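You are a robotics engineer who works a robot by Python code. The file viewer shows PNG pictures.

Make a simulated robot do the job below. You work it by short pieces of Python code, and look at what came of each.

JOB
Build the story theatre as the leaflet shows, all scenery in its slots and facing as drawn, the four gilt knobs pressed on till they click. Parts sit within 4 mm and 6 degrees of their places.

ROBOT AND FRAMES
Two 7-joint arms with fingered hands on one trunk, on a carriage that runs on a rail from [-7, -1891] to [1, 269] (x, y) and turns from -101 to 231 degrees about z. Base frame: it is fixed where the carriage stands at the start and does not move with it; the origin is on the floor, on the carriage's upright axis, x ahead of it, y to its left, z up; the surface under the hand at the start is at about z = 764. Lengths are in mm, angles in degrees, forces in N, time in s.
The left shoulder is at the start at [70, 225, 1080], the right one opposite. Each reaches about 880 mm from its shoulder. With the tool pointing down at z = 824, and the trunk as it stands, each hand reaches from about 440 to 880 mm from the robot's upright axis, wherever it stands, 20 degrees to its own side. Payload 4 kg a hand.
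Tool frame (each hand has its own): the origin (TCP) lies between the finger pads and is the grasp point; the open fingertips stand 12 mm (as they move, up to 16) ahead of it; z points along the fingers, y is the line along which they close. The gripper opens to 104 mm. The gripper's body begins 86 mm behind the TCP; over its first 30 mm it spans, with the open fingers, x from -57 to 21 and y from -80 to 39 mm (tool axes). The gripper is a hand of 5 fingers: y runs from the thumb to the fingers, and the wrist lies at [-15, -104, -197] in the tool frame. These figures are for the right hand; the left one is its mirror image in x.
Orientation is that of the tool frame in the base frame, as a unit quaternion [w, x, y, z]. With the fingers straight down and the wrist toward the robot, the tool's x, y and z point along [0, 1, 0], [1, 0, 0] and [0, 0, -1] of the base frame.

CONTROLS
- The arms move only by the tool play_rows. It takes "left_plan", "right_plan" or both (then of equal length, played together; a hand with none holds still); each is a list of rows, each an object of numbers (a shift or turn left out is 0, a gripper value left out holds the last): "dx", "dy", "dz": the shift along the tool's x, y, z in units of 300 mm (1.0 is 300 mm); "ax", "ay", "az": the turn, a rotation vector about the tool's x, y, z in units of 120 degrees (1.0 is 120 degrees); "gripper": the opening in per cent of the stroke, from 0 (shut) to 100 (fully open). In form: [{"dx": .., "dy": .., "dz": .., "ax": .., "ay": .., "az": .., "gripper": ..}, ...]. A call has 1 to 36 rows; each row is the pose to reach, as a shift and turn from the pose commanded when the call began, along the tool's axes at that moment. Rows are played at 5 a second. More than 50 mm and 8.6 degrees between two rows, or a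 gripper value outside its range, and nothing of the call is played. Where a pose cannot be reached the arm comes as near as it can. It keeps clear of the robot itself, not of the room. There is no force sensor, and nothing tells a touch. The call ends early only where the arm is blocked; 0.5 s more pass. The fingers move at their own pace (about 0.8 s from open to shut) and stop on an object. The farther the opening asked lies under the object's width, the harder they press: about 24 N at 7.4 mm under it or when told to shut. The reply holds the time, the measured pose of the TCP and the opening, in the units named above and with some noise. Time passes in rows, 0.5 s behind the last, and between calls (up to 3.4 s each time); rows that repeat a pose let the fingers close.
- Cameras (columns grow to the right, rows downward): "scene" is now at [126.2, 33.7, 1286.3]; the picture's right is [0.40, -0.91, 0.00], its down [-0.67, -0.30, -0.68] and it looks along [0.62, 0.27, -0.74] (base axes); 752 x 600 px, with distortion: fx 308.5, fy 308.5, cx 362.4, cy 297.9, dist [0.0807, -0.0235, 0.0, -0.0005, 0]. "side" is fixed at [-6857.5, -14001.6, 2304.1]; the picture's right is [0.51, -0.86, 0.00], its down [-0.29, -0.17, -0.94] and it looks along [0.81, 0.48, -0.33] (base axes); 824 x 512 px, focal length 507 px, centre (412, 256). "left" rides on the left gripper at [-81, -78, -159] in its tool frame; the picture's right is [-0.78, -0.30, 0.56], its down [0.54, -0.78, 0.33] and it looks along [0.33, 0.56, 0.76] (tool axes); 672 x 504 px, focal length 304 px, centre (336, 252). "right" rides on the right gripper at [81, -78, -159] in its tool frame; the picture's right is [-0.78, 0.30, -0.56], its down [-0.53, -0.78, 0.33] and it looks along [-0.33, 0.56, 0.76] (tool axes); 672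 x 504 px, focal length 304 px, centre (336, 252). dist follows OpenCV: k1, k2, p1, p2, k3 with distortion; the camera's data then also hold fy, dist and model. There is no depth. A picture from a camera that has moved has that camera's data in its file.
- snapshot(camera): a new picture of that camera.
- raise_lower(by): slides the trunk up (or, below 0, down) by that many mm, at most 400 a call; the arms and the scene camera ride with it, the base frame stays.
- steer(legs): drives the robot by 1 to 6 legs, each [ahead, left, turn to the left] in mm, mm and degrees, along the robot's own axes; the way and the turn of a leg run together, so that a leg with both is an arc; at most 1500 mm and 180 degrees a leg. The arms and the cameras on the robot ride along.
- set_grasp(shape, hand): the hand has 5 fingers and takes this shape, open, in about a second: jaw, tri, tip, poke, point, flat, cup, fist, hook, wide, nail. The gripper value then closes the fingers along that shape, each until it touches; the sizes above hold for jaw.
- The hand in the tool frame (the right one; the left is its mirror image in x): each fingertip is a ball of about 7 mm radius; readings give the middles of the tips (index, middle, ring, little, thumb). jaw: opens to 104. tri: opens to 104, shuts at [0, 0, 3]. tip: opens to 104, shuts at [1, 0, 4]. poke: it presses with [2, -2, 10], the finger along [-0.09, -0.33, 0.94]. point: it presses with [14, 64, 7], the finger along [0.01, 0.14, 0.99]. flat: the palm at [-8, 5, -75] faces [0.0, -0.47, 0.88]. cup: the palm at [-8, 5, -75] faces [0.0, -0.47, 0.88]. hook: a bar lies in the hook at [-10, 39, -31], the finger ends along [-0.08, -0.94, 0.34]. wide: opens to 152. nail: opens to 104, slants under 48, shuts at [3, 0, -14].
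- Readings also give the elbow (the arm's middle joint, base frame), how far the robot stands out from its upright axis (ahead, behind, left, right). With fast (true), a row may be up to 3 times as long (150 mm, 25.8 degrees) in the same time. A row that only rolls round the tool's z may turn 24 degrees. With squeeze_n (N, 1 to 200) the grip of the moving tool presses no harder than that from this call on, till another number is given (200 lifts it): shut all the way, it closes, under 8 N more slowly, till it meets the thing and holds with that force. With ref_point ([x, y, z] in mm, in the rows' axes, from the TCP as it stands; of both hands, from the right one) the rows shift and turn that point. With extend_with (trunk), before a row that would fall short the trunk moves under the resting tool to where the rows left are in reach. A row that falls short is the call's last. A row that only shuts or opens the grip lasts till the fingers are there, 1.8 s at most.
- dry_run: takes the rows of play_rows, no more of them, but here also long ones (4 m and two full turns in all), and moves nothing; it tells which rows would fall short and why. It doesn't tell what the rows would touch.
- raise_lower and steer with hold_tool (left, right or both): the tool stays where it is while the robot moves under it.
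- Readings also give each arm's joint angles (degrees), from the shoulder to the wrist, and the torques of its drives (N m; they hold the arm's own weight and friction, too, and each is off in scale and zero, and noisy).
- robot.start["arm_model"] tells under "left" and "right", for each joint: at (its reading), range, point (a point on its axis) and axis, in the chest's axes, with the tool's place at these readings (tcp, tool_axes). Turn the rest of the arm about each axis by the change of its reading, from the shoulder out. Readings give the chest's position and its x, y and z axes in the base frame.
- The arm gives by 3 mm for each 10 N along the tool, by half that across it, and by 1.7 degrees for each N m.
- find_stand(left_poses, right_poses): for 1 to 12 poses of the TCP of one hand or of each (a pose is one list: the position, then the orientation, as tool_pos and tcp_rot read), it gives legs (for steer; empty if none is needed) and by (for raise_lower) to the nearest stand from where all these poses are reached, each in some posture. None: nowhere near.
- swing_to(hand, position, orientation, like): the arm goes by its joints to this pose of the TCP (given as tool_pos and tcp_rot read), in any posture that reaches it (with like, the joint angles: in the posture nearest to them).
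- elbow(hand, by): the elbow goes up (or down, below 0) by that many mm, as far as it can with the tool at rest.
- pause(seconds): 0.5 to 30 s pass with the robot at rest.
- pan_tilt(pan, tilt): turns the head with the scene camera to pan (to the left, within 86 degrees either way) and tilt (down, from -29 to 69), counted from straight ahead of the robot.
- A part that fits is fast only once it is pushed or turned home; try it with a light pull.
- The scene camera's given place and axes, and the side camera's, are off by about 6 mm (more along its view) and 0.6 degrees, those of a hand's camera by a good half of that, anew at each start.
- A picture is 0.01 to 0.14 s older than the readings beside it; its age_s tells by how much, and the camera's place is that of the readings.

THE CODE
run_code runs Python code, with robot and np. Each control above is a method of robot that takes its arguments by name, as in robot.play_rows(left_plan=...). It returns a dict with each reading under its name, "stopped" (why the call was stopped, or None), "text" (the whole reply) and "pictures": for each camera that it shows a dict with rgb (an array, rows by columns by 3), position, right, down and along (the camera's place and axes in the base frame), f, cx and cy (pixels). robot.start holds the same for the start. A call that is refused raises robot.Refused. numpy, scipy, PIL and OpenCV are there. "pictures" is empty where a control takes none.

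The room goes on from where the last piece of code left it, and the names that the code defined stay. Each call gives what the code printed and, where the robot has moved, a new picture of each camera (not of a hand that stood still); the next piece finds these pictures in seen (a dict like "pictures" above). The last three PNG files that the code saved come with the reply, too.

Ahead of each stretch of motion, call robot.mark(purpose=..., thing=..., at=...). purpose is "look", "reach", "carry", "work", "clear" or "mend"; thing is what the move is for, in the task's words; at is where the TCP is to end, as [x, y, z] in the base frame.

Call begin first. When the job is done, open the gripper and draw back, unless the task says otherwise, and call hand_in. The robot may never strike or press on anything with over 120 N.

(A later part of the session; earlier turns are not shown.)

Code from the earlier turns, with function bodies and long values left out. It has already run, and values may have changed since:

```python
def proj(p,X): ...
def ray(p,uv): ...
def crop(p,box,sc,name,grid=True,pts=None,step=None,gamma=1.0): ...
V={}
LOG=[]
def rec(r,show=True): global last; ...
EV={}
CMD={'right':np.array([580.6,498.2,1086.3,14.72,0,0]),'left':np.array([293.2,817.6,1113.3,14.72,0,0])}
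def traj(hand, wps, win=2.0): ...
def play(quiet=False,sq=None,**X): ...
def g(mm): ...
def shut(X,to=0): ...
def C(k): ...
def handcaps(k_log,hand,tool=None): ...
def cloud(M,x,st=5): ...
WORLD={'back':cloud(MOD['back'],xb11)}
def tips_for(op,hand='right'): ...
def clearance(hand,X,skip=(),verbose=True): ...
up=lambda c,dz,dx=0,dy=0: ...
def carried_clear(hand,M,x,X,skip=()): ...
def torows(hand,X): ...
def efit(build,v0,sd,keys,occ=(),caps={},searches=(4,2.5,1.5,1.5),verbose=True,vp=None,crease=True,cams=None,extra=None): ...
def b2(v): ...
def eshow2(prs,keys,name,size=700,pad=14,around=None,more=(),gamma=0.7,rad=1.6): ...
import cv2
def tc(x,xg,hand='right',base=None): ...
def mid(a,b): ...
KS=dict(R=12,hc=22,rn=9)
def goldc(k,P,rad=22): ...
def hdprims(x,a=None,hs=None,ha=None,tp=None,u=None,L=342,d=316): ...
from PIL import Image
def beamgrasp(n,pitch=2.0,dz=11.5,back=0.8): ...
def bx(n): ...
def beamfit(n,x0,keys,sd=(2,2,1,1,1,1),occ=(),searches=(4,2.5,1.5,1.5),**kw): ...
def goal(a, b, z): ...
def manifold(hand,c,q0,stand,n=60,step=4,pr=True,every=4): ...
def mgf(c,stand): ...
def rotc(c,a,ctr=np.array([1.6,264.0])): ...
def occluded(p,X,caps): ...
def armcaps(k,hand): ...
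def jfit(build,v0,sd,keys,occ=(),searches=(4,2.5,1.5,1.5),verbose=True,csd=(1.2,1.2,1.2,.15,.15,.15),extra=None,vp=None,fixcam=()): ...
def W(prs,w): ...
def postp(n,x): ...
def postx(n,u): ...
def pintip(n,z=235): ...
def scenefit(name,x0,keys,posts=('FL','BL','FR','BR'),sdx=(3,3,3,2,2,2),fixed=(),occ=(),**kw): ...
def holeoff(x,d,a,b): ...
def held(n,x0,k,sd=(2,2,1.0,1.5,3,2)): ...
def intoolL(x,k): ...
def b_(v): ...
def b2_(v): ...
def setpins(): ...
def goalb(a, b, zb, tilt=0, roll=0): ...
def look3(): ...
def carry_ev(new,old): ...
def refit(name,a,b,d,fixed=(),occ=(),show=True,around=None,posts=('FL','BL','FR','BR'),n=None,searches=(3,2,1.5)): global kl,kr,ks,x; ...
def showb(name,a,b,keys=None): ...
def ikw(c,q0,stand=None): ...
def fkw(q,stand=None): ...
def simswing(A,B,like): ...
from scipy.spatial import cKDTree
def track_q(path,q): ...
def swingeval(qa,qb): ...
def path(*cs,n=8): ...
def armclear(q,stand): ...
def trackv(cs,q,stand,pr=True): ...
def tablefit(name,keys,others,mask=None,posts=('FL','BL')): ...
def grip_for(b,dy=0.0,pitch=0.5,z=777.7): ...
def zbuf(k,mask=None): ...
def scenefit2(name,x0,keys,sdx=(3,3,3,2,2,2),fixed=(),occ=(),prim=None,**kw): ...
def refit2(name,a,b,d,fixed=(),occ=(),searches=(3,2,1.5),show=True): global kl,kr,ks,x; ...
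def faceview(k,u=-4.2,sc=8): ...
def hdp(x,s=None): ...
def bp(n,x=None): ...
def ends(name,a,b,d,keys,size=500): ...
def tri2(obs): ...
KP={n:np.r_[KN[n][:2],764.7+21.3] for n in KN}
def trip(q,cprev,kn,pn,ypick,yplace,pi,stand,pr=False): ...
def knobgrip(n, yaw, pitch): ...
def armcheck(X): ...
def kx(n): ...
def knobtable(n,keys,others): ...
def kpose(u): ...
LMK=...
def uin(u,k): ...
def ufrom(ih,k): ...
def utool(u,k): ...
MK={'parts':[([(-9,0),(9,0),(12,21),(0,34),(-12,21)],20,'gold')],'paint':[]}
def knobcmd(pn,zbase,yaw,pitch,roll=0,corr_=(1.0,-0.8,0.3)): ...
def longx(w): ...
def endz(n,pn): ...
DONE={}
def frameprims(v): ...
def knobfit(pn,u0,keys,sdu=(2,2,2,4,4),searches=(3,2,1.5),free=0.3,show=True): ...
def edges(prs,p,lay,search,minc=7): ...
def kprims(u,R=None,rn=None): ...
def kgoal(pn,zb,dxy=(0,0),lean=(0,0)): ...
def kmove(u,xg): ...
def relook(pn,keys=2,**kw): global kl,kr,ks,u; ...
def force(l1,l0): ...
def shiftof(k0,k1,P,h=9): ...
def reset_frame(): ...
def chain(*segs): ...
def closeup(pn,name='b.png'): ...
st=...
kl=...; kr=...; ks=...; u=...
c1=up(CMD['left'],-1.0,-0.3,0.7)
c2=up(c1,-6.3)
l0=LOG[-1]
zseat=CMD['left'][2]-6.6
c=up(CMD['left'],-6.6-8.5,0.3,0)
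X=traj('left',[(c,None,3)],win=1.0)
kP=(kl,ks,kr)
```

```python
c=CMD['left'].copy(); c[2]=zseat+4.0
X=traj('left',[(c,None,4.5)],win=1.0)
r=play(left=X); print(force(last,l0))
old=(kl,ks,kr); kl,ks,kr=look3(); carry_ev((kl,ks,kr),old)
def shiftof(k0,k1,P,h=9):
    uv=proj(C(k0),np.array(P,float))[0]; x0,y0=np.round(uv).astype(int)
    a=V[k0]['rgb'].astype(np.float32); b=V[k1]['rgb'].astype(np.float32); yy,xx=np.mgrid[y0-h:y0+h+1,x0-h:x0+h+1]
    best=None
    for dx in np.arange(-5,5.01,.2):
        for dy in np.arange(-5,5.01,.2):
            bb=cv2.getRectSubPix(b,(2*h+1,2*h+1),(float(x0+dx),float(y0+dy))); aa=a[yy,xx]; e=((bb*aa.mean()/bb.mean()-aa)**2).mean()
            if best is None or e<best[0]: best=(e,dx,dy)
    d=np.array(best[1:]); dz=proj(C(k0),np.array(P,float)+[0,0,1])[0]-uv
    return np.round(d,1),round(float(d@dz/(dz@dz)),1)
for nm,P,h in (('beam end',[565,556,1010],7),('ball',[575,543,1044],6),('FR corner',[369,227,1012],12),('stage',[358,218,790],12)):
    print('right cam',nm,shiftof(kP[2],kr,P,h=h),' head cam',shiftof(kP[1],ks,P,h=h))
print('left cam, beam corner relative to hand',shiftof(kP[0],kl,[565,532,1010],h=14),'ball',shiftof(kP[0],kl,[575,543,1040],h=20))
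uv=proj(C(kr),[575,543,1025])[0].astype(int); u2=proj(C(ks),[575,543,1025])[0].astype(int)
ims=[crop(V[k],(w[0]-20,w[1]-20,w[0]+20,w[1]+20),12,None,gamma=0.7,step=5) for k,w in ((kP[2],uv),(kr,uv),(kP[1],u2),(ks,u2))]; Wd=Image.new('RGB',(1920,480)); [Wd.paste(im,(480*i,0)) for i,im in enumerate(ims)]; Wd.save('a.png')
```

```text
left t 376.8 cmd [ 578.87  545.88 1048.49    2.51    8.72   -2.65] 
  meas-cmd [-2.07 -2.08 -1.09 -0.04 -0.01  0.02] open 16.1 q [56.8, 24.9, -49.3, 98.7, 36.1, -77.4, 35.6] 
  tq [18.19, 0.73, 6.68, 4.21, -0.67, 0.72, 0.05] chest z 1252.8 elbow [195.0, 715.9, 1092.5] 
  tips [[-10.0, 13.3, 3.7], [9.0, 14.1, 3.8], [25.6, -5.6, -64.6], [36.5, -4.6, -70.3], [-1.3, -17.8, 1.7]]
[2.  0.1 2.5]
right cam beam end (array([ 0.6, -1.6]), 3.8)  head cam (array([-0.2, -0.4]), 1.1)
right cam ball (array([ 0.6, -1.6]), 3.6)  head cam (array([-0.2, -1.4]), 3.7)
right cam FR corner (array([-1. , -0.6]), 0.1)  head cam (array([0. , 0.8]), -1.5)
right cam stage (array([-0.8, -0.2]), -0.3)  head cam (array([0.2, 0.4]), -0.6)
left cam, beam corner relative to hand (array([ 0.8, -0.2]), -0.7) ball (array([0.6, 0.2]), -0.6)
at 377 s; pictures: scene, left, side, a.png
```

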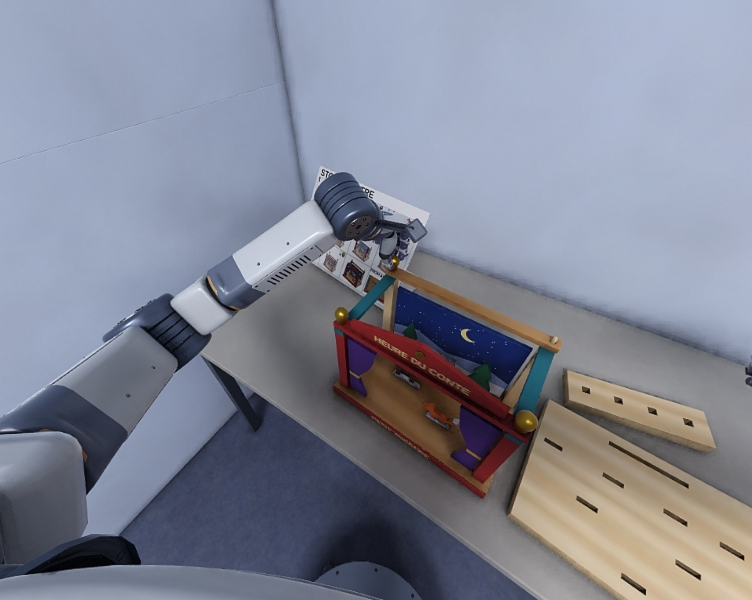

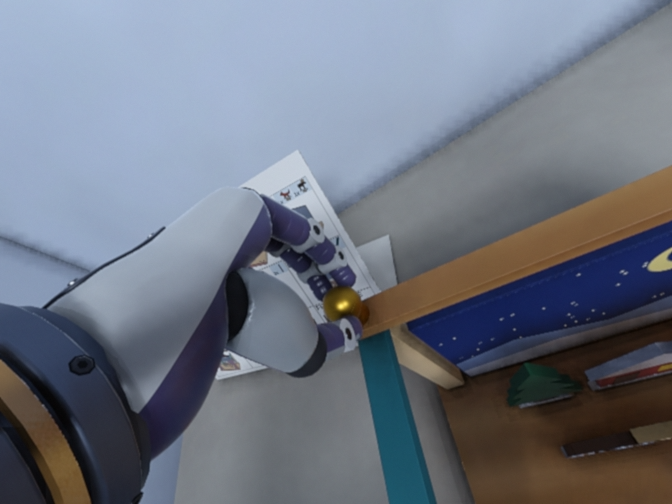

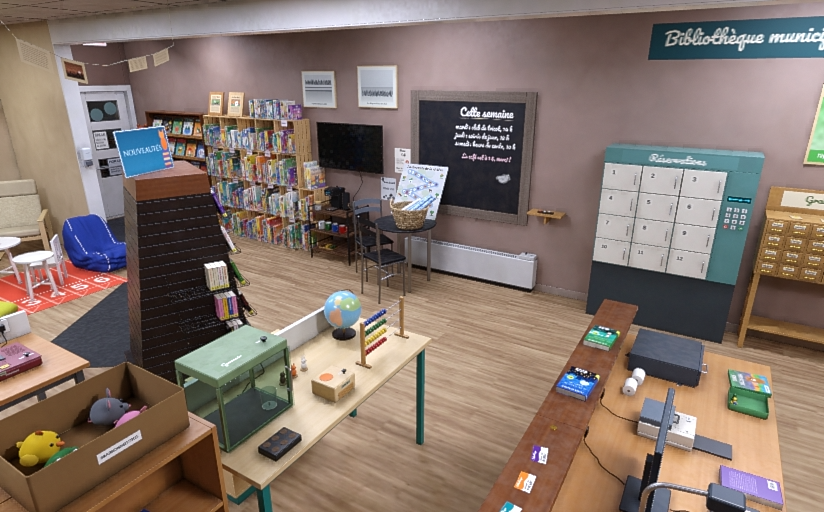

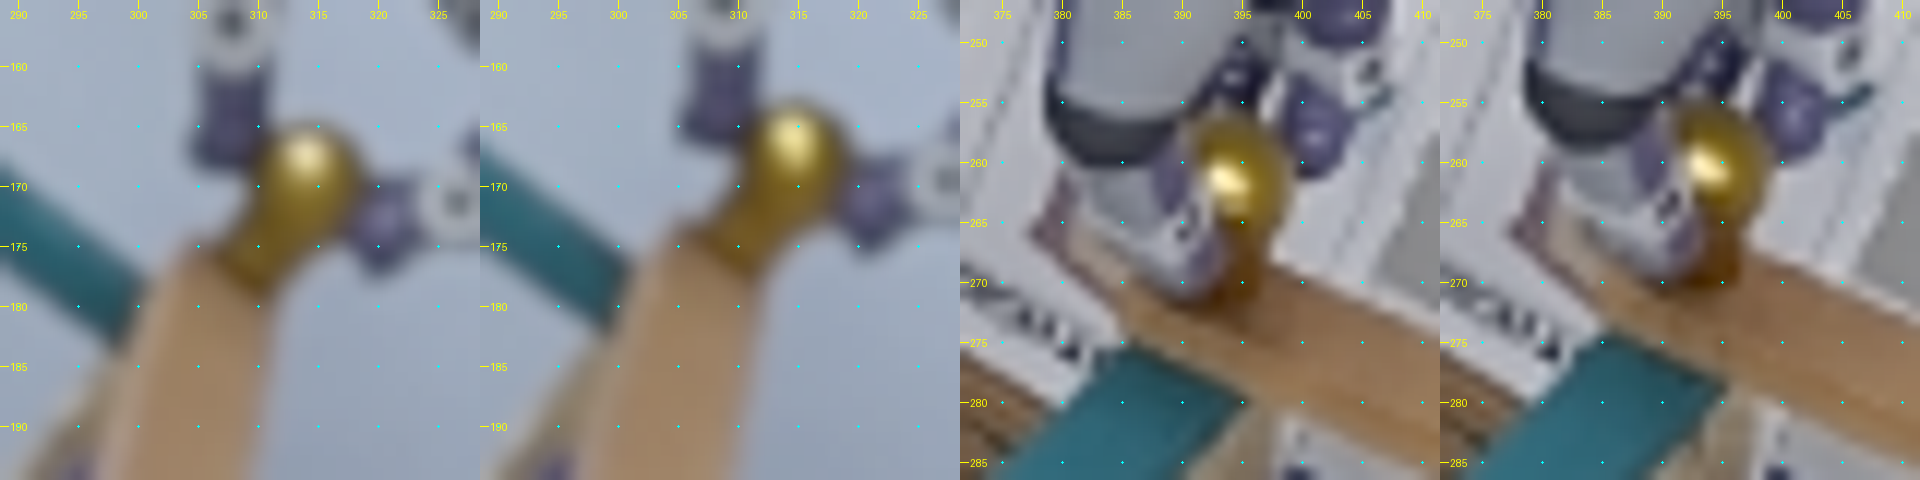

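```python
DONE['BL']=np.r_[575.4,543.4,1039.9,0,0]; WORLD['kBL']=cloud(MK,kpose(DONE['BL']),4); reset_frame()
def hray(k,uv): p=C(k); d=ray(p,np.array([uv],float))[0]; return p['position'][:2],d[:2]/np.linalg.norm(d[:2])
A=np.zeros((2,2));b=np.zeros(2)
for k,uv in (('S_121',(290,125)),('L_102',(60,150)),('L_129',(130,52)),('L_117',(60,212)),('S_98',(100,62)),('L_139',(60,262))):
    o,d=hray(k,uv); M=np.eye(2)-np.outer(d,d); A+=M; b+=M@o
print('room corner',np.linalg.solve(A,b))
allobs=np.vstack([WORLD[n] for n in ('pFL','pBL','bL','pFR','pBR','bR','bB','hd','curtL','back','kFL','kFR','kBL')])[::3]; AT=cKDTree(allobs)
q0=np.array(last['left_joint angles'])
for yw,pi in ((45,14),(60,14),(60,8),(75,14)):
    GK=knobgrip('k3',yw,pi)
    caps=handcaps({'left_fingertips':tips_for(34,'left')},'left',GK); print(yw,pi,'max y',round(max(max(a[1],b_[1])+r_ for a,b_,r_ in caps)))
    q=trackv([CMD['left'],up(CMD['left'],35),np.r_[520,760,1040,25,pi,0],np.r_[460,1020,890,yw,pi,0],GK],q0,st)
    s2=(st[0],st[1],1346)
    trackv([up(GK,92),np.r_[500,760,1060,20,pi,0],np.r_[540,560,1105,0,pi,0],np.r_[557,228,1075,-20,pi,0],np.r_[557,228,1036,-20,pi,0]],q,s2)
```

```text
room corner [ 951.16 1142.  ]
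45 14 max y 1083
     [ 579.  546. 1083.    3.] [ 61  24 -48  98  39 -81  35] m 34 cl 92 [ 207.  717. 1112.]
     [ 520  760 1040   25] [ 48  46 -40 102  30 -72  42] m 35 cl 118 [  86.  788. 1101.]
     [ 460 1020  890   45] [ 41  49 -36  61  30 -41  37] m 45 cl 169 [  55.  791. 1090.]
     [ 457. 1038.  789.   45.] [ 44  39 -40  35  34 -22  28] m 33 cl 269 [ 102.  761. 1068.]
     [ 500  760 1060   20] [ 38  49 -40 102  29 -60  41] m 42 cl 185 [  45.  788. 1173.]
     [ 540  560 1105    0] [ 48  32 -49 109  30 -70  36] m 35 cl 150 [ 140.  740. 1158.]
     [ 557  228 1075  -20] [ 51  -5 -68  90  17 -70  39] m 18 cl 67 [ 254.  547. 1140.]
     [ 557  228 1036  -20] [ 48  -5 -70  88  14 -65  40] m 18 cl 42 [ 242.  547. 1126.]
60 14 max y 1076
     [ 579.  546. 1083.    3.] [ 61  24 -48  98  39 -81  35] m 34 cl 92 [ 207.  717. 1112.]
     [ 520  760 1040   25] [ 48  46 -40 102  30 -72  42] m 35 cl 118 [  86.  788. 1101.]
     [ 460 1020  890   60] [ 42  44 -36  61  14 -52  56] m 45 cl 164 [  76.  779. 1080.]
     [ 457. 1038.  789.   60.] [ 44  35 -38  36   9 -34  58] m 34 cl 242 [ 117.  749. 1062.]
     [ 500  760 1060   20] [ 39  50 -42 102  30 -59  42] m 42 cl 185 [  45.  791. 1178.]
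     [ 540  560 1105    0] [ 49  33 -50 109  30 -70  37] m 35 cl 151 [ 140.  743. 1162.]
     [ 557  228 1075  -20] [ 52  -5 -68  90  17 -70  40] m 18 cl 68 [ 256.  549. 1143.]
     [ 557  228 1036  -20] [ 49  -4 -71  88  14 -65  41] m 18 cl 43 [ 244.  549. 1129.]
60 8 max y 1081
     [ 579.  546. 1083.    3.] [ 61  24 -48  98  39 -81  35] m 34 cl 92 [ 207.  717. 1112.]
     [ 520  760 1040   25] [ 52  44 -40  98  36 -77  39] m 34 cl 119 [ 102.  786. 1109.]
     [ 460 1020  890   60] [ 47  44 -37  56  22 -55  49] m 41 cl 180 [  91.  781. 1092.]
     [ 457. 1038.  789.   60.] [ 49  34 -39  29  20 -35  46] m 27 cl 237 [ 139.  748. 1077.]
     [ 500  760 1060   20] [ 43  48 -42  99  36 -65  37] m 45 cl 198 [  63.  789. 1181.]
     [ 540  560 1105    0] [ 52  31 -50 105  35 -75  34] m 39 cl 158 [ 158.  737. 1170.]
     [ 557  228 1075  -20] [ 55  -7 -68  86  23 -74  38] m 16 cl 76 [ 269.  541. 1159.]
     [ 557  228 1036  -20] [ 52  -7 -70  84  21 -69  38] m 16 cl 52 [ 258.  541. 1144.]
75 14 max y 1076
     [ 579.  546. 1083.    3.] [ 61  24 -48  98  39 -81  35] m 34 cl 92 [ 207.  717. 1112.]
     [ 520  760 1040   25] [ 48  46 -40 102  30 -72  42] m 35 cl 118 [  86.  788. 1101.]
     [ 460 1020  890   75] [ 46  39 -37  57   5 -64  69] m 44 cl 160 [ 108.  765. 1078.]
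     [ 456. 1038.  789.   75.] [ 49  30 -39  29  -2 -43  75] m 27 cl 209 [ 154.  732. 1069.]
     [ 500  760 1060   20] [ 40  50 -43 102  30 -59  42] m 42 cl 183 [  45.  793. 1181.]
     [ 540  560 1105    0] [ 49  33 -51 109  31 -70  37] m 35 cl 151 [ 141.  745. 1165.]
     [ 557  228 1075  -20] [ 52  -5 -69  90  17 -70  40] m 18 cl 69 [ 257.  551. 1145.]
     [ 557  228 1036  -20] [ 49  -4 -71  88  15 -65  41] m 18 cl 44 [ 245.  551. 1130.]
at 377 s; pictures: none, as the robot has not moved
```

```python
import inspect
c0=CMD['left'].copy()
cd=c0.copy(); cd[2]=zseat-1.8
GK=knobgrip('k3',60,13); cK=GK-np.array([0,-0.8,0.4,0,0,0])
print(GK,cK, st)
X=chain(([(cd,None,4)],0.6),('grip',g(34),up(cd,1.5)),([(up(cd,38),None,24),(np.r_[520,760,1045,25,14,0],None,42),(np.r_[460,1020,895,60,13,0],None,42),(up(cK,30),None,24)],2.2))
print(len(X)); print(np.round(X,1))
print(WORLD.keys())
clearance('left',X); armcheck(X)
print(robot.dry_run(left_plan=torows('left',X))['text'])
```

```text
[ 456.57 1037.92  789.41   60.     13.      0.  ] [ 456.57 1038.72  789.01   60.     13.      0.  ] (265.5, np.float64(20.566103816354026), 1255.1)
24
[[ 578.9  545.9 1047.     2.5    8.7   -2.6    0. ]
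 [ 578.9  545.9 1044.2    2.5    8.7   -2.6    0. ]
 [ 578.9  545.9 1042.7    2.5    8.7   -2.6    0. ]
 [ 578.9  545.9 1044.2    2.5    8.7   -2.6   32.7]
 [ 578.9  545.9 1049.8    2.5    8.7   -2.6   32.7]
 [ 578.3  548.  1063.7    2.7    8.8   -2.6   32.7]
 [ 573.7  564.8 1074.     4.5    9.2   -2.4   32.7]
 [ 564.5  598.1 1072.     8.    10.    -2.    32.7]
 [ 553.7  637.3 1065.5   12.1   11.    -1.5   32.7]
 [ 542.9  676.5 1058.9   16.2   11.9   -1.    32.7]
 [ 532.2  715.8 1052.4   20.4   12.9   -0.5   32.7]
 [ 522.   754.  1042.6   24.6   13.6   -0.2   32.7]
 [ 513.   790.5 1027.1   29.1   13.9   -0.    32.7]
 [ 504.9  825.6 1007.2   33.8   13.7    0.    32.7]
 [ 496.8  860.6  987.    38.5   13.6    0.    32.7]
 [ 488.7  895.6  966.8   43.3   13.5    0.    32.7]
 [ 480.6  930.6  946.6   48.    13.3    0.    32.7]
 [ 472.5  965.6  926.4   52.7   13.2    0.    32.7]
 [ 465.   998.2  906.    57.    13.1    0.    32.7]
 [ 460.3 1019.2  884.5   59.5   13.     0.    32.7]
 [ 458.5 1028.1  861.9   60.    13.     0.    32.7]
 [ 457.5 1033.7  839.5   60.    13.     0.    32.7]
 [ 456.8 1037.4  824.4   60.    13.     0.    32.7]
 [ 456.6 1038.7  819.    60.    13.     0.    32.7]]
dict_keys(['back', 'house', 'treeR', 'treeL', 'fox', 'moose', 'curtR', 'curtL', 'pBL', 'pBR', 'pFL', 'pFR', 'bL', 'bR', 'bB', 'hd', 'leaf', 'kFR', 'kFL', 'kBL'])
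clearance (mm,row,part): {'pBL': (-1.5, 2, 4), 'bL': (21.0, 3, 4), 'bB': (9.9, 2, 4), 'kBL': (-9.7, 0, 4)}
arm clearance 83 margin 35 [ 44.  38. -37.  43.  13. -39.  55.]
every row is in reach
left fingertips at the last pose, as now bent (base frame): [[469.0, 1045.0, 819.0], [453.0, 1054.0, 819.0], [421.0, 1033.0, 882.0], [411.0, 1038.0, 887.0], [445.0, 1022.0, 814.0]]
at 377 s; pictures: scene, side
```

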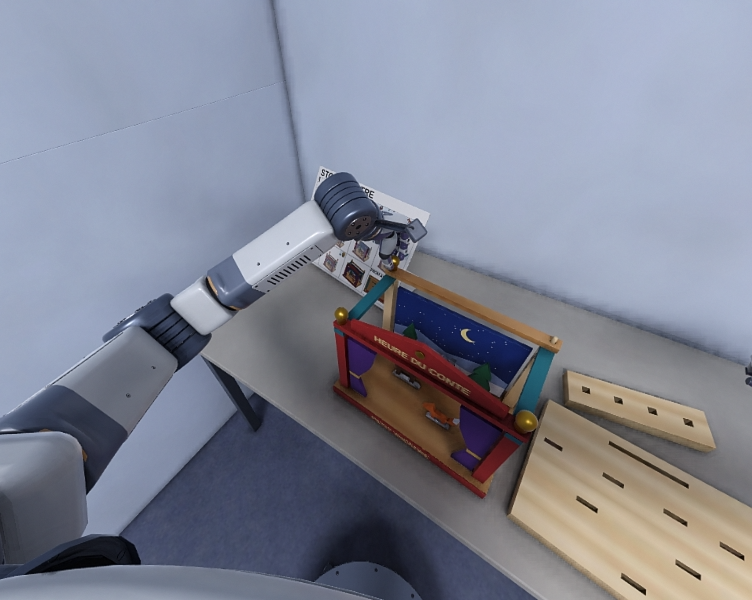

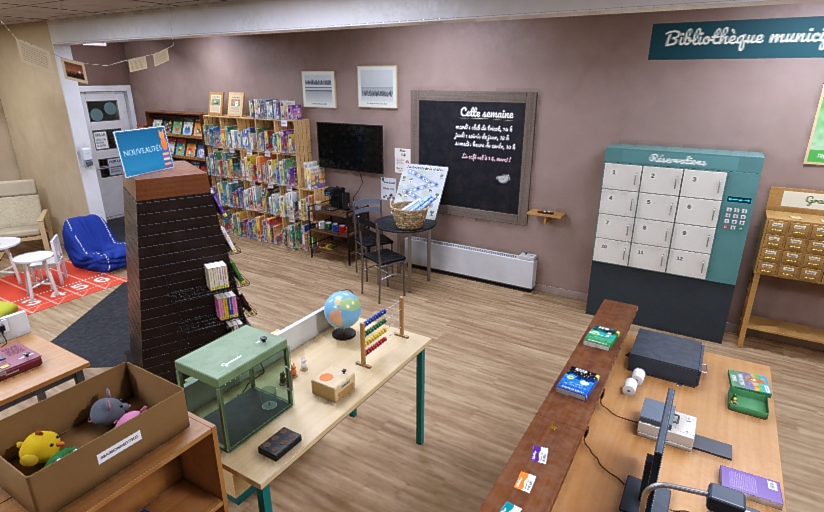

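```python
robot.mark(purpose='clear',thing='back-left gilt knob',at=[float(v) for v in X[6][:3]])
robot.mark(purpose='reach',thing='fourth gilt knob',at=[float(v) for v in cK[:3]])
r=play(left=X)
kl,ks,kr=look3(); KS.update(R=12.0); t=knobtable('k3',[kl,ks],[]); KS.update(R=12.5)
GK=knobgrip('k3',60,13); print('GK',np.round(GK,2),'GK-t',np.round(GK-t,2))
```

```text
left t 381.8 cmd [ 456.57 1038.72  819.01   60.     13.      0.  ] 
  meas-cmd [-3.77 -0.42 -0.51  0.26  0.1  -0.09] open 34.5 q [42.7, 39.1, -36.4, 45.3, 12.4, -40.0, 55.3] 
  tq [14.98, 8.91, 3.91, 4.72, -0.72, 0.35, 0.17] chest z 1253.9 elbow [96.5, 756.8, 1066.0] 
  tips [[-9.0, 24.6, 4.4], [7.4, 23.2, 4.3], [25.1, -6.6, -55.8], [35.7, -8.1, -61.6], [-0.3, -24.7, 3.0]]
   {'L_144': (35, 0.36), 'S_144': (161, 0.12)}
   L_144 [-1.13  1.72  0.58  0.1   0.06  0.04]
   S_144 [-0.04  0.38 -0.23 -0.03 -0.04 -0.05]
k3 [ 456.31 1036.49] was [ 456.3  1037.45] tool [ 454.18 1036.93  819.88   60.1    13.24   -0.14] tool-cmd [-2.39 -1.79  0.87  0.1   0.24 -0.14]
GK [ 456.58 1036.96  789.41   60.     13.      0.  ] GK-t [  2.4    0.03 -30.47  -0.1   -0.24   0.14]
at 382 s; pictures: scene, left, side, a.png
```

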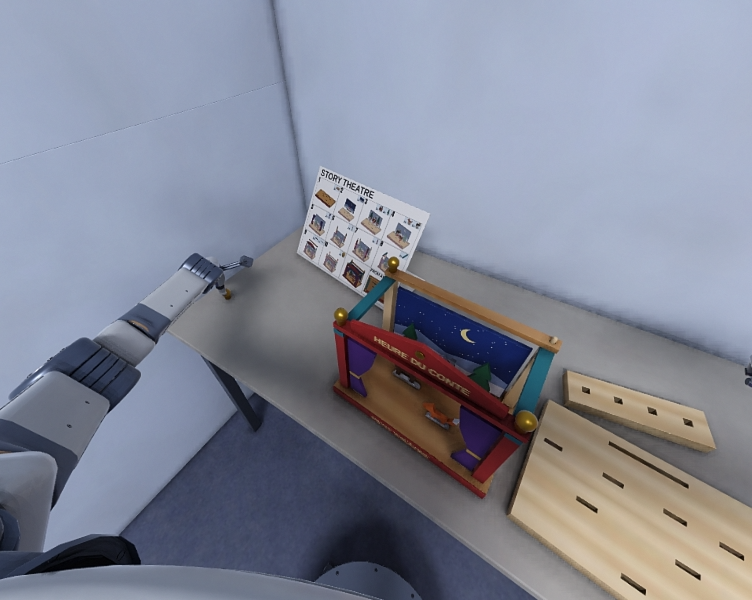

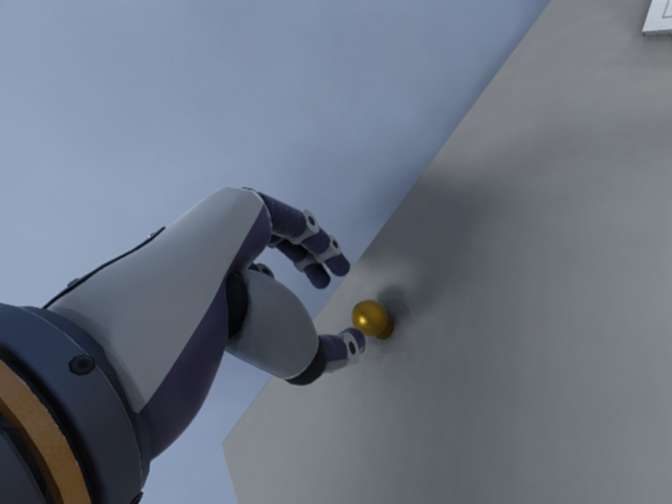

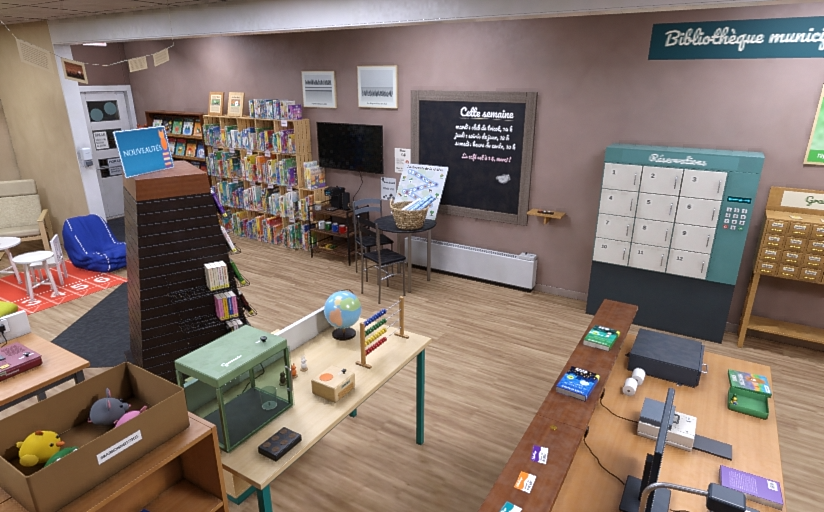

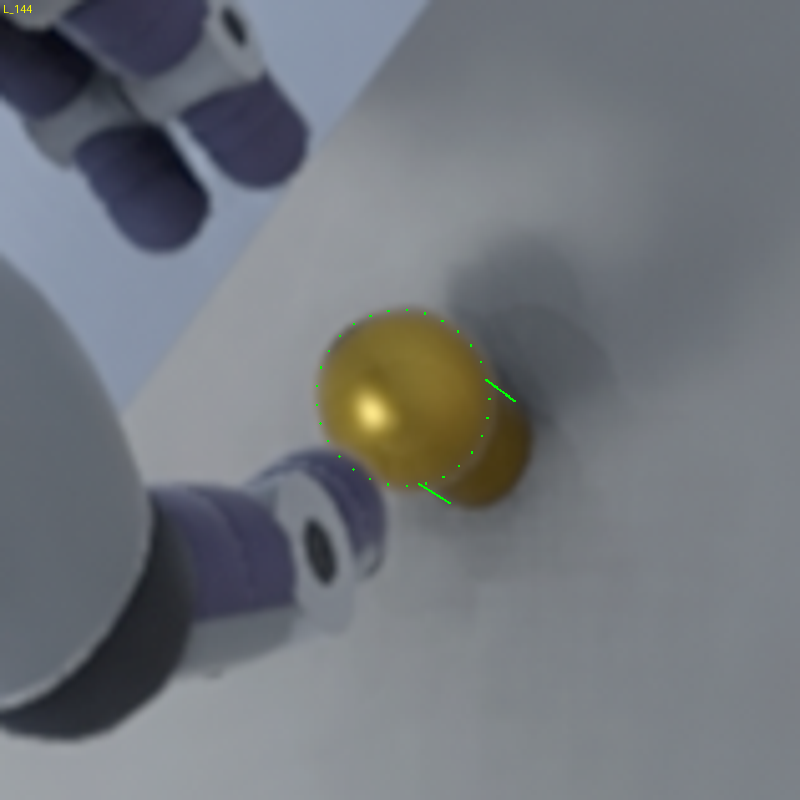

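```python
c0=CMD['left'].copy(); cK=c0+np.r_[(GK-t)[:3],0,0,0]; cK[2]=788.8
X=shut(traj('left',[(up(cK,14),None,14),(cK,None,9)],win=1.0))
print(np.round(X,1))
robot.mark(purpose='reach',thing='fourth gilt knob',at=[float(v) for v in cK[:3]])
r=play(left=X,sq=7)
kl,ks,kr=look3(); zbuf(kl,LMK)
u=efit(lambda v:kprims(v),np.r_[KP['k3'],0,0],[2,2,.4,4,4],[kl],caps={kl:[None]})
print(np.round(u,2),utool(u,kl))
```

```text
[[ 457.5 1038.7  813.    60.    13.     0.    32.7]
 [ 458.9 1038.7  801.3   60.    13.     0.    32.7]
 [ 459.  1038.7  792.7   60.    13.     0.    32.7]
 [ 459.  1038.7  788.8   60.    13.     0.    32.7]
 [ 459.  1038.7  788.8   60.    13.     0.     0. ]]
left t 384.4 cmd [ 458.98 1038.75  788.8    60.     13.      0.  ] 
  meas-cmd [-5.28 -1.45  2.    0.27  0.24 -0.17] open 17.9 q [43.8, 35.6, -36.6, 37.2, 9.9, -34.5, 56.1] 
  tq [15.64, 8.42, 2.8, 4.92, -0.47, 0.24, 0.04] chest z 1253.9 elbow [118.8, 751.1, 1061.9] 
  tips [[-8.8, 12.6, 4.4], [9.7, 13.4, 2.9], [25.1, -6.8, -59.9], [36.0, -7.6, -66.5], [-0.2, -20.0, 2.9]]
   {'L_145': (60, 0.4)}
  v [ 455.44 1032.47  785.65    1.33    4.83] sd [0.09 0.35 0.34 0.55 0.83]
[ 455.44 1032.47  785.65    1.33    4.83] [-1.54 -4.39  1.86 -3.78  9.68]
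at 384 s; pictures: scene, left, side
```

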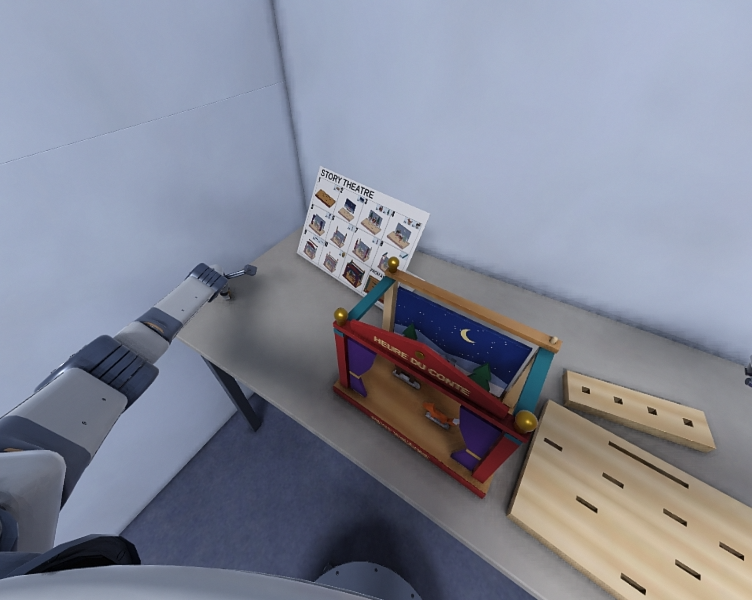

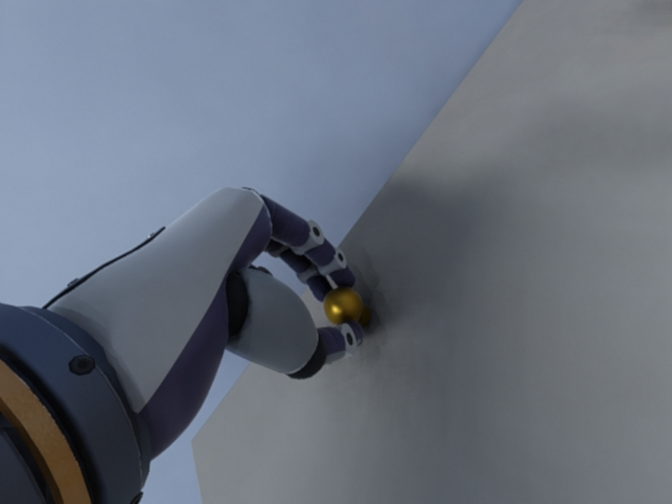

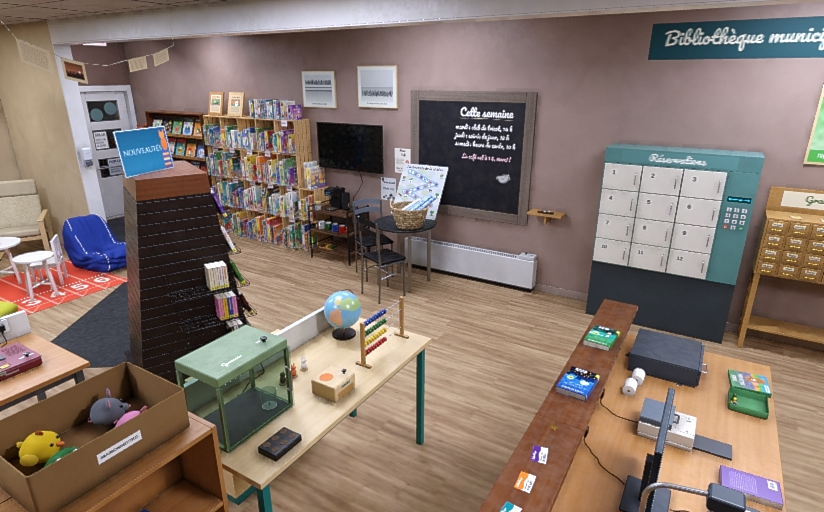

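```python
for i,l in enumerate(LOG[-24:]):
    try: print(len(LOG)-24+i, round(l.get('time',0),1) if 'time' in l else '', np.round(l['left_fingertips'],1)[[0,1,4]].tolist(), [l[k] for k in l if 'left' in k and 'open' in k])
    except Exception as e: print(i,e)
u2=efit(lambda v:kprims(v),np.r_[KP['k3'],0,0],[2,2,2,4,4],[kl],caps={kl:[None]})
print(np.round(u2,2),utool(u2,kl))
eshow2(kprims(u2),[kl],'a.png',size=800,around=[u2[:3]+[25,25,25],u2[:3]-[25,25,25]],pad=10,rad=1.3)
```

```text
136  [[-8.6, 15.9, 3.7], [9.6, 15.9, 3.8], [0.3, -18.2, 3.0]] [19.1]
137  [[-8.6, 15.5, 4.1], [8.9, 15.1, 4.0], [0.2, -18.2, 3.3]] [17.8]
138  [[-8.6, 15.5, 4.1], [8.9, 15.1, 4.0], [0.2, -18.2, 3.3]] [17.8]
139  [[-8.6, 15.5, 4.1], [8.9, 15.1, 4.0], [0.2, -18.2, 3.3]] [18.1]
140  [[-7.7, 14.5, 3.5], [8.9, 15.1, 4.0], [0.4, -16.4, 3.3]] [17.4]
141  [[-7.7, 14.5, 3.5], [8.9, 15.1, 4.0], [0.4, -16.4, 3.3]] [16.5]
142  [[-8.7, 23.6, 4.0], [10.2, 25.4, 4.3], [0.1, -25.7, 3.3]] [35.4]
143  [[-9.3, 14.4, 2.8], [8.6, 14.7, 3.6], [-1.2, -19.1, 3.3]] [17.5]
144  [[-9.3, 14.4, 2.8], [8.6, 14.7, 3.6], [-0.5, -18.4, 3.3]] [17.5]
145  [[-9.1, 13.8, 4.2], [9.5, 14.3, 3.5], [-0.8, -19.7, 3.6]] [17.7]
146  [[-8.7, 15.0, 4.5], [8.8, 14.2, 3.6], [-0.8, -19.7, 3.6]] [17.6]
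147  [[-8.7, 15.0, 4.5], [9.5, 15.3, 5.1], [0.3, -18.3, 2.8]] [17.5]
148  [[-9.2, 13.3, 4.7], [9.0, 13.7, 4.1], [0.0, -17.0, 3.0]] [15.0]
149  [[-9.2, 13.3, 4.7], [9.0, 13.7, 4.1], [0.0, -17.0, 3.0]] [16.0]
150  [[-8.8, 24.8, 3.8], [9.2, 23.7, 3.8], [0.4, -24.4, 3.7]] [34.4]
151  [[-8.8, 24.8, 3.8], [9.2, 23.7, 3.8], [0.4, -24.4, 3.7]] [34.4]
152  [[-8.9, 14.1, 4.9], [8.5, 14.7, 4.6], [0.0, -19.4, 4.0]] [19.9]
153  [[-8.4, 15.0, 4.8], [8.5, 14.7, 4.6], [0.0, -19.4, 4.0]] [19.4]
154  [[-9.5, 14.9, 4.1], [8.5, 14.7, 4.6], [-0.9, -18.9, 3.2]] [18.2]
155  [[-9.5, 14.9, 4.1], [8.5, 14.7, 4.6], [-0.9, -18.9, 3.2]] [18.1]
156  [[-10.0, 13.3, 3.7], [9.0, 14.1, 3.8], [0.4, -16.7, 2.2]] [16.3]
157  [[-10.0, 13.3, 3.7], [9.0, 14.1, 3.8], [-1.3, -17.8, 1.7]] [16.1]
158  [[-9.0, 24.6, 4.4], [7.4, 23.2, 4.3], [-0.3, -24.7, 3.0]] [34.5]
159  [[-8.8, 12.6, 4.4], [9.7, 13.4, 2.9], [-0.2, -20.0, 2.9]] [17.9]
   {'L_145': (59, 0.36)}
  v [ 455.35 1033.46  784.51    1.14    4.6 ] sd [0.09 0.59 0.6  0.55 0.87]
[ 455.35 1033.46  784.51    1.14    4.6 ] [-0.97 -3.86  3.15 -3.49  9.78]
at 384 s; pictures: a.png
```

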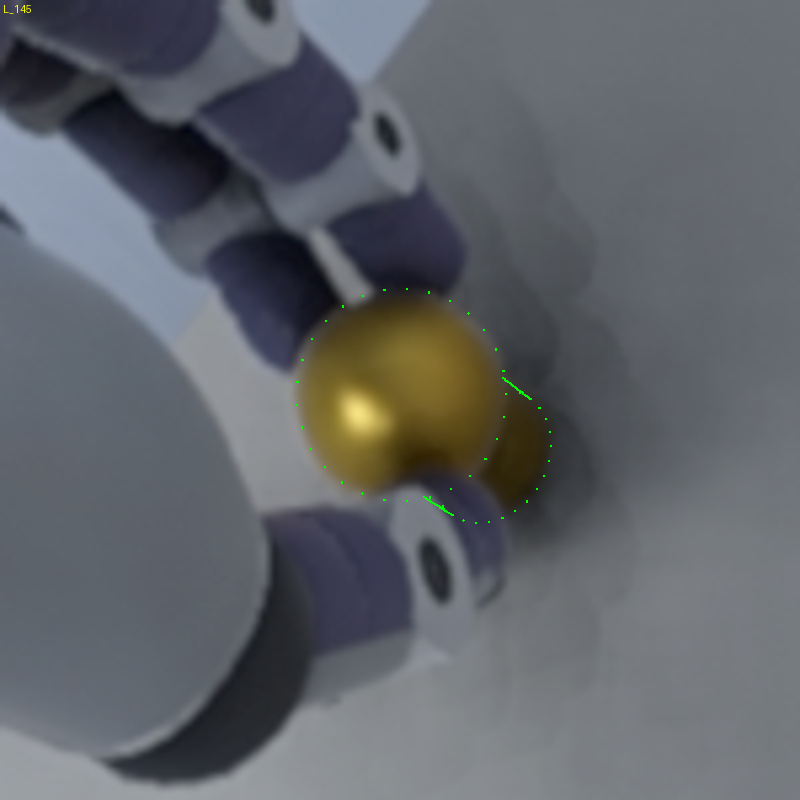

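```python
u=u2.copy(); ih=uin(u,kl); old=(kl,ks,kr)
print(last['chest'] if 'chest' in last else [k for k in last])
z0=st[2]
c0=CMD['left'].copy()
xg=kgoal('BR',1039)
# plan the hover pose before moving
def hover(yaw):
    xg_=xg.copy(); xk=kpose(u); xk2=xk.copy(); 
    xg_[3]=yaw-60
    return tc(xk,xg_,'left')
for yw in (-10,-20,-30):
    cH=hover(yw); print(yw,np.round(cH,1))
```

```text
['stopped', 'text', 'time_s', 'left_tool_pos', 'left_tcp_rot', 'left_opening', 'left_shape', 'left_fingertips', 'left_joint angles', 'left_joint torques', 'left_elbow', 'right_tool_pos', 'right_tcp_rot', 'right_opening', 'right_shape', 'right_fingertips', 'right_joint angles', 'right_joint torques', 'right_elbow', "left joints allow a turn about the tool's z of", 'trunk travel left (down, up)', 'robot x, y, heading', 'stands out', 'chest position', 'chest axes', 'head pan, tilt', 'pictures']
-10 [ 563.1  226.9 1064.2   -9.3    9.6   -3.3]
-20 [ 562.7  225.7 1064.2  -19.3    9.6   -3.3]
-30 [ 562.2  224.7 1064.2  -29.3    9.6   -3.3]
at 384 s; pictures: none, as the robot has not moved
```

```python
print(last['trunk travel left (down, up)'], last['chest position'], st)
cH=hover(-20); cH[3]=-20
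st_old=st; 
st=(st[0],st[1],last['chest position'][2]+92)
c_keep=CMD['left'].copy(); CMD['left']=up(c_keep,92)
X=traj('left',[(np.r_[470,960,975,48,13,0],None,40),(np.r_[505,760,1085,22,12,-1],None,46),(np.r_[540,560,1108,2,11,-2],None,46),(np.r_[558,300,1100,-17,10,-3],None,44),(up(cH,14),None,24),(cH,None,10)],win=2.2)
print(len(X)); print(np.round(X,1))
clearance('left',X)
q=np.array(last['left_joint angles']); cl=[]
for a in X: q,e,m=ikw(a,q); cl.append((round(armclear(q,st)),round(m if e<2 else -e)))
print(cl,np.round(q))
xk=kpose(u); xk[2]+=92
carried_clear('left',MK,xk,X)
CMD['left']=c_keep; st=st_old
```

```text
[-750.0, 190.0] [0.1, 265.3, 1253.9] (265.5, np.float64(20.566103816354026), 1255.1)
26
[[ 459.8 1032.9  887.8   59.1   13.     0.     0. ]
 [ 462.1 1016.6  907.3   56.6   13.     0.     0. ]
 [ 465.5  992.3  936.4   52.9   13.     0.     0. ]
 [ 469.5  965.1  964.7   48.9   13.    -0.     0. ]
 [ 474.9  932.1  989.6   44.4   12.9   -0.1    0. ]
 [ 481.6  894.  1011.3   39.4   12.7   -0.3    0. ]
 [ 488.3  855.2 1032.6   34.4   12.5   -0.5    0. ]
 [ 495.1  816.5 1053.9   29.3   12.3   -0.7    0. ]
 [ 502.   777.1 1073.4   24.4   12.1   -0.9    0. ]
 [ 509.2  735.7 1086.3   19.7   11.9   -1.1    0. ]
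 [ 516.8  692.4 1092.8   15.2   11.7   -1.3    0. ]
 [ 524.5  648.6 1097.8   10.9   11.4   -1.6    0. ]
 [ 532.1  604.8 1102.8    6.5   11.2   -1.8    0. ]
 [ 538.5  561.3 1106.1    2.5   11.    -2.     0. ]
 [ 542.8  518.2 1106.7   -1.    10.8   -2.2    0. ]
 [ 545.8  475.5 1105.4   -4.2   10.7   -2.3    0. ]
 [ 548.8  432.8 1104.1   -7.3   10.5   -2.5    0. ]
 [ 551.8  390.1 1102.8  -10.4   10.3   -2.7    0. ]
 [ 554.7  347.5 1101.5  -13.5   10.2   -2.8    0. ]
 [ 557.3  309.7 1098.9  -16.1   10.    -3.     0. ]
 [ 559.2  280.5 1094.1  -17.8    9.9   -3.1    0. ]
 [ 560.7  257.8 1087.6  -18.7    9.8   -3.2    0. ]
 [ 561.9  238.1 1080.7  -19.5    9.6   -3.3    0. ]
 [ 562.6  227.5 1072.6  -19.9    9.6   -3.3    0. ]
 [ 562.7  225.7 1066.5  -20.     9.6   -3.3    0. ]
 [ 562.7  225.7 1064.2  -20.     9.6   -3.3    0. ]]
clearance (mm,row,part): {'pBR': (20.1, 25, 4)}
[(253, 37), (257, 47), (257, 58), (252, 66), (242, 62), (228, 59), (217, 53), (211, 48), (205, 44), (196, 41), (184, 39), (174, 37), (164, 37), (155, 37), (144, 37), (133, 38), (124, 39), (114, 36), (108, 31), (103, 27), (95, 23), (86, 20), (79, 18), (73, 17), (69, 17), (67, 17)] [ 53.  -6. -67.  85.  24. -69.  38.]
carried clearance {'pBR': (3.6, 24), 'bR': (16.1, 25), 'bB': (4.6, 25), 'kBL': (25.8, 14)}
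at 384 s; pictures: none, as the robot has not moved
```

```python
robot.mark(purpose='carry',thing='fourth gilt knob',at=[float(v) for v in cH[:3]])
zc0=last['chest position'][2]
r=rec(robot.raise_lower(by=92,hold_tool='right'),False)
dz=r['chest position'][2]-zc0
print(r['stopped'],dz,r['left_tool_pos'],r['right_tool_pos'],r['left_opening'],r['left_fingertips'])
CMD['left']=up(CMD['left'],92); st=(st[0],st[1],st[2]+92)
kl,ks,kr=look3(); zbuf(kl,LMK)
u=efit(lambda v:kprims(v),ufrom(ih,kl),[1.5,1.5,1.5,3,3],[kl],caps={kl:[None]}); print(utool(u,kl))
eshow2(kprims(u),[kl],'a.png',size=700,around=[u[:3]+[25,25,25],u[:3]-[25,25,25]],pad=10,rad=1.3)
```

```text
None 92.79999999999995 [455.2, 1037.3, 881.4] [550.8, 11.5, 1085.6] 16.7 [[-8.8, 12.6, 4.4], [7.6, 12.4, 4.0], [25.6, -3.5, -65.1], [36.3, -4.7, -69.3], [-0.2, -20.0, 2.9]]
   {'L_146': (56, 0.42)}
  v [ 456.47 1033.32  875.19    0.31    8.03] sd [0.11 0.6  0.6  0.71 0.86]
[-0.38 -3.96  4.19 -4.57  6.47]
at 386 s; pictures: scene, left, side, a.png
```

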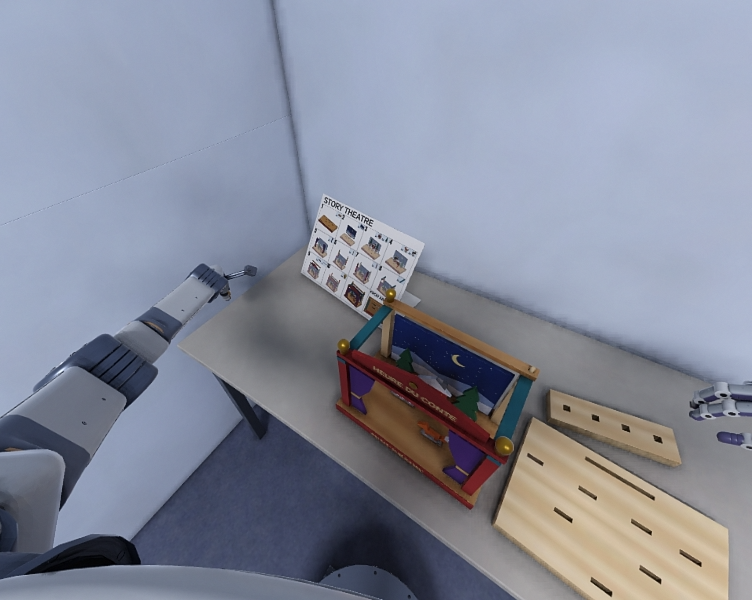

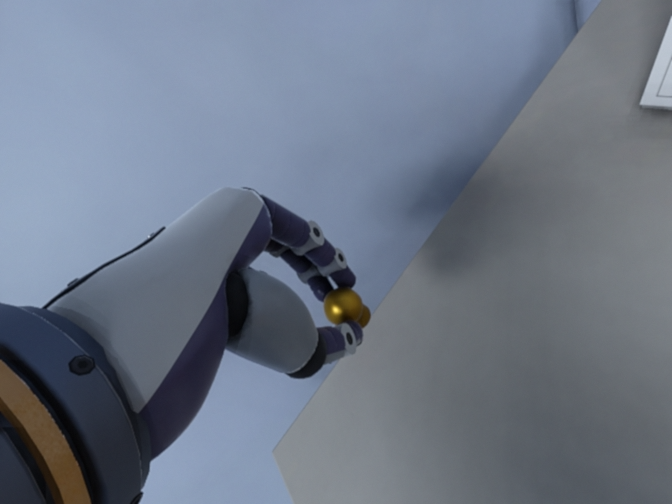

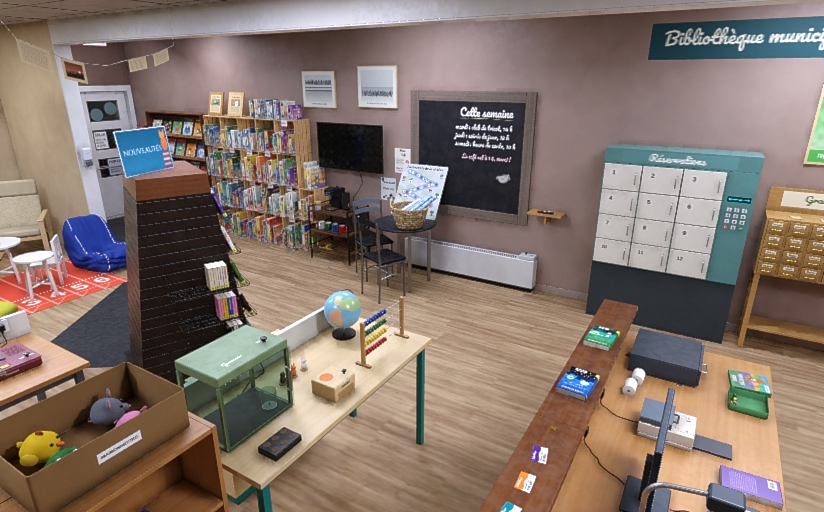

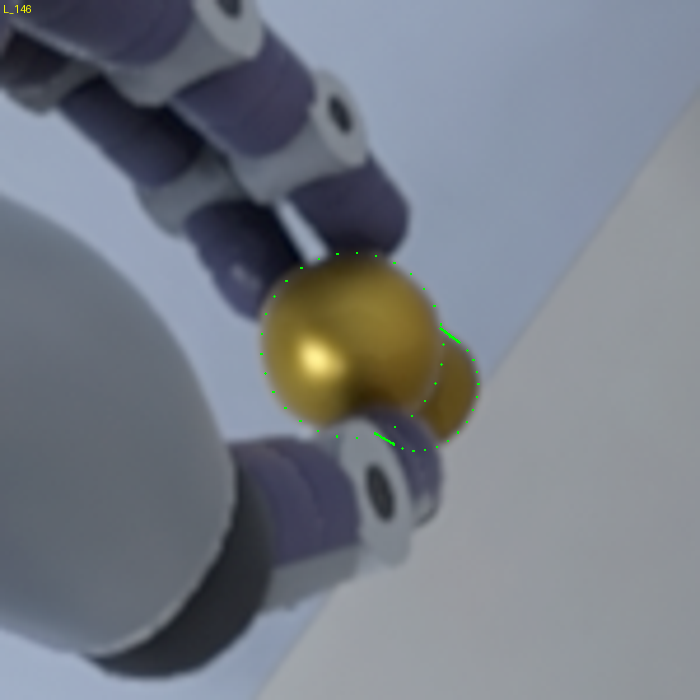

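```python
u[3:]=[0.6,6.5]; ih=uin(u,kl)
cH=hover(-19); print(np.round(cH,1))
X=traj('left',[(np.r_[470,960,975,48,12,-1],None,40),(np.r_[505,760,1087,22,11,-2],None,46),(np.r_[540,560,1110,2,10,-3],None,46),(np.r_[558,300,1102,cH[3]+3,cH[4],cH[5]],None,44),(up(cH,14),None,24),(cH,None,10)],win=2.2)
clearance('left',X); armcheck(X); carried_clear('left',MK,kpose(u),X)
d=robot.dry_run(left_plan=torows('left',X)); print(d['text'][:200])
assert 'every row is in reach' in d['text']
r=play(left=X)
old=(kl,ks,kr); kl,ks,kr=look3()
EV[kr]=EV['R_126'].copy()
reset_frame()
u=knobfit('BR',ufrom(ih,kl),[kl,kr,ks],searches=(5,3,2,1.5))
closeup('BR')
```

```text
[ 562.9  227.  1065.3  -18.3    7.6   -3.8]
clearance (mm,row,part): {'pBR': (21.4, 25, 4)}
arm clearance 72 margin 16 [ 54.  -7. -68.  84.  25. -71.  40.]
carried clearance {'pBR': (3.7, 24), 'bR': (16.1, 25), 'bB': (4.5, 25), 'kBL': (26.1, 14)}
every row is in reach
left fingertips at the last pose, as now bent (base frame): [[571.0, 213.0, 1063.0], [576.0, 229.0, 1062.0], [558.0, 257.0, 1127.0], [561.0, 269.0, 1131.0], [543.0, 232.0, 1059.0
left t 391.8 cmd [ 562.94  227.01 1065.28  -18.28    7.65   -3.8 ] 
  meas-cmd [-2.54 -1.51 -0.78  0.25  0.08  0.17] open 16.1 q [63.7, -3.9, -78.8, 84.8, 31.7, -65.9, 50.5] 
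  tq [16.12, -3.09, 7.36, 4.2, -0.57, 0.35, 0.03] chest z 1347.2 elbow [286.4, 566.0, 1203.4] 
  tips [[-8.8, 12.6, 4.4], [8.4, 13.3, 4.2], [25.4, -5.3, -65.5], [36.7, -5.7, -69.8], [1.1, -20.6, 3.7]]
   {'L_147': (335, 0.18), 'R_147': (635, 0.41), 'S_147': (349, 0.1)}
   L_147 [-0.79  0.72  1.55 -0.02  0.02 -0.02]
   R_147 [-1.75  0.73  0.51 -0.07  0.02 -0.24]
   S_147 [-0.3   0.02 -0.54 -0.02 -0.08 -0.01]
  piece [ 558.6   226.24 1060.09   -1.72    0.38  390.08  395.85 1018.81   -3.61    0.03  565.66  386.58 1018.28   -3.29    0.04] sd [0.33 0.31 0.22 0.77 0.41 0.26 0.46 0.21 0.09 0.08 0.32 0.3  0.24 0.1  0.08]
   {'FL': [399.1, 552.8], 'BL': [575.1, 543.5], 'FR': [381.3, 239.0], 'BR': [556.8, 228.6]} {'L': [487.11, 548.23, -93.09], 'R': [469.05, 233.94, -93.31]}
  KNOB base-pintip [ 2.4  -2.18  8.2 ] base over beam 20.64 beam top 1018.15 lean [-1.7  0.4] in tool [-0.1  -3.64  4.25 -4.52  6.26] tool-cmd [-1.33 -1.35 -0.51  0.34  0.13  0.14]
at 392 s; pictures: scene, left, side, a.png, b.png
```

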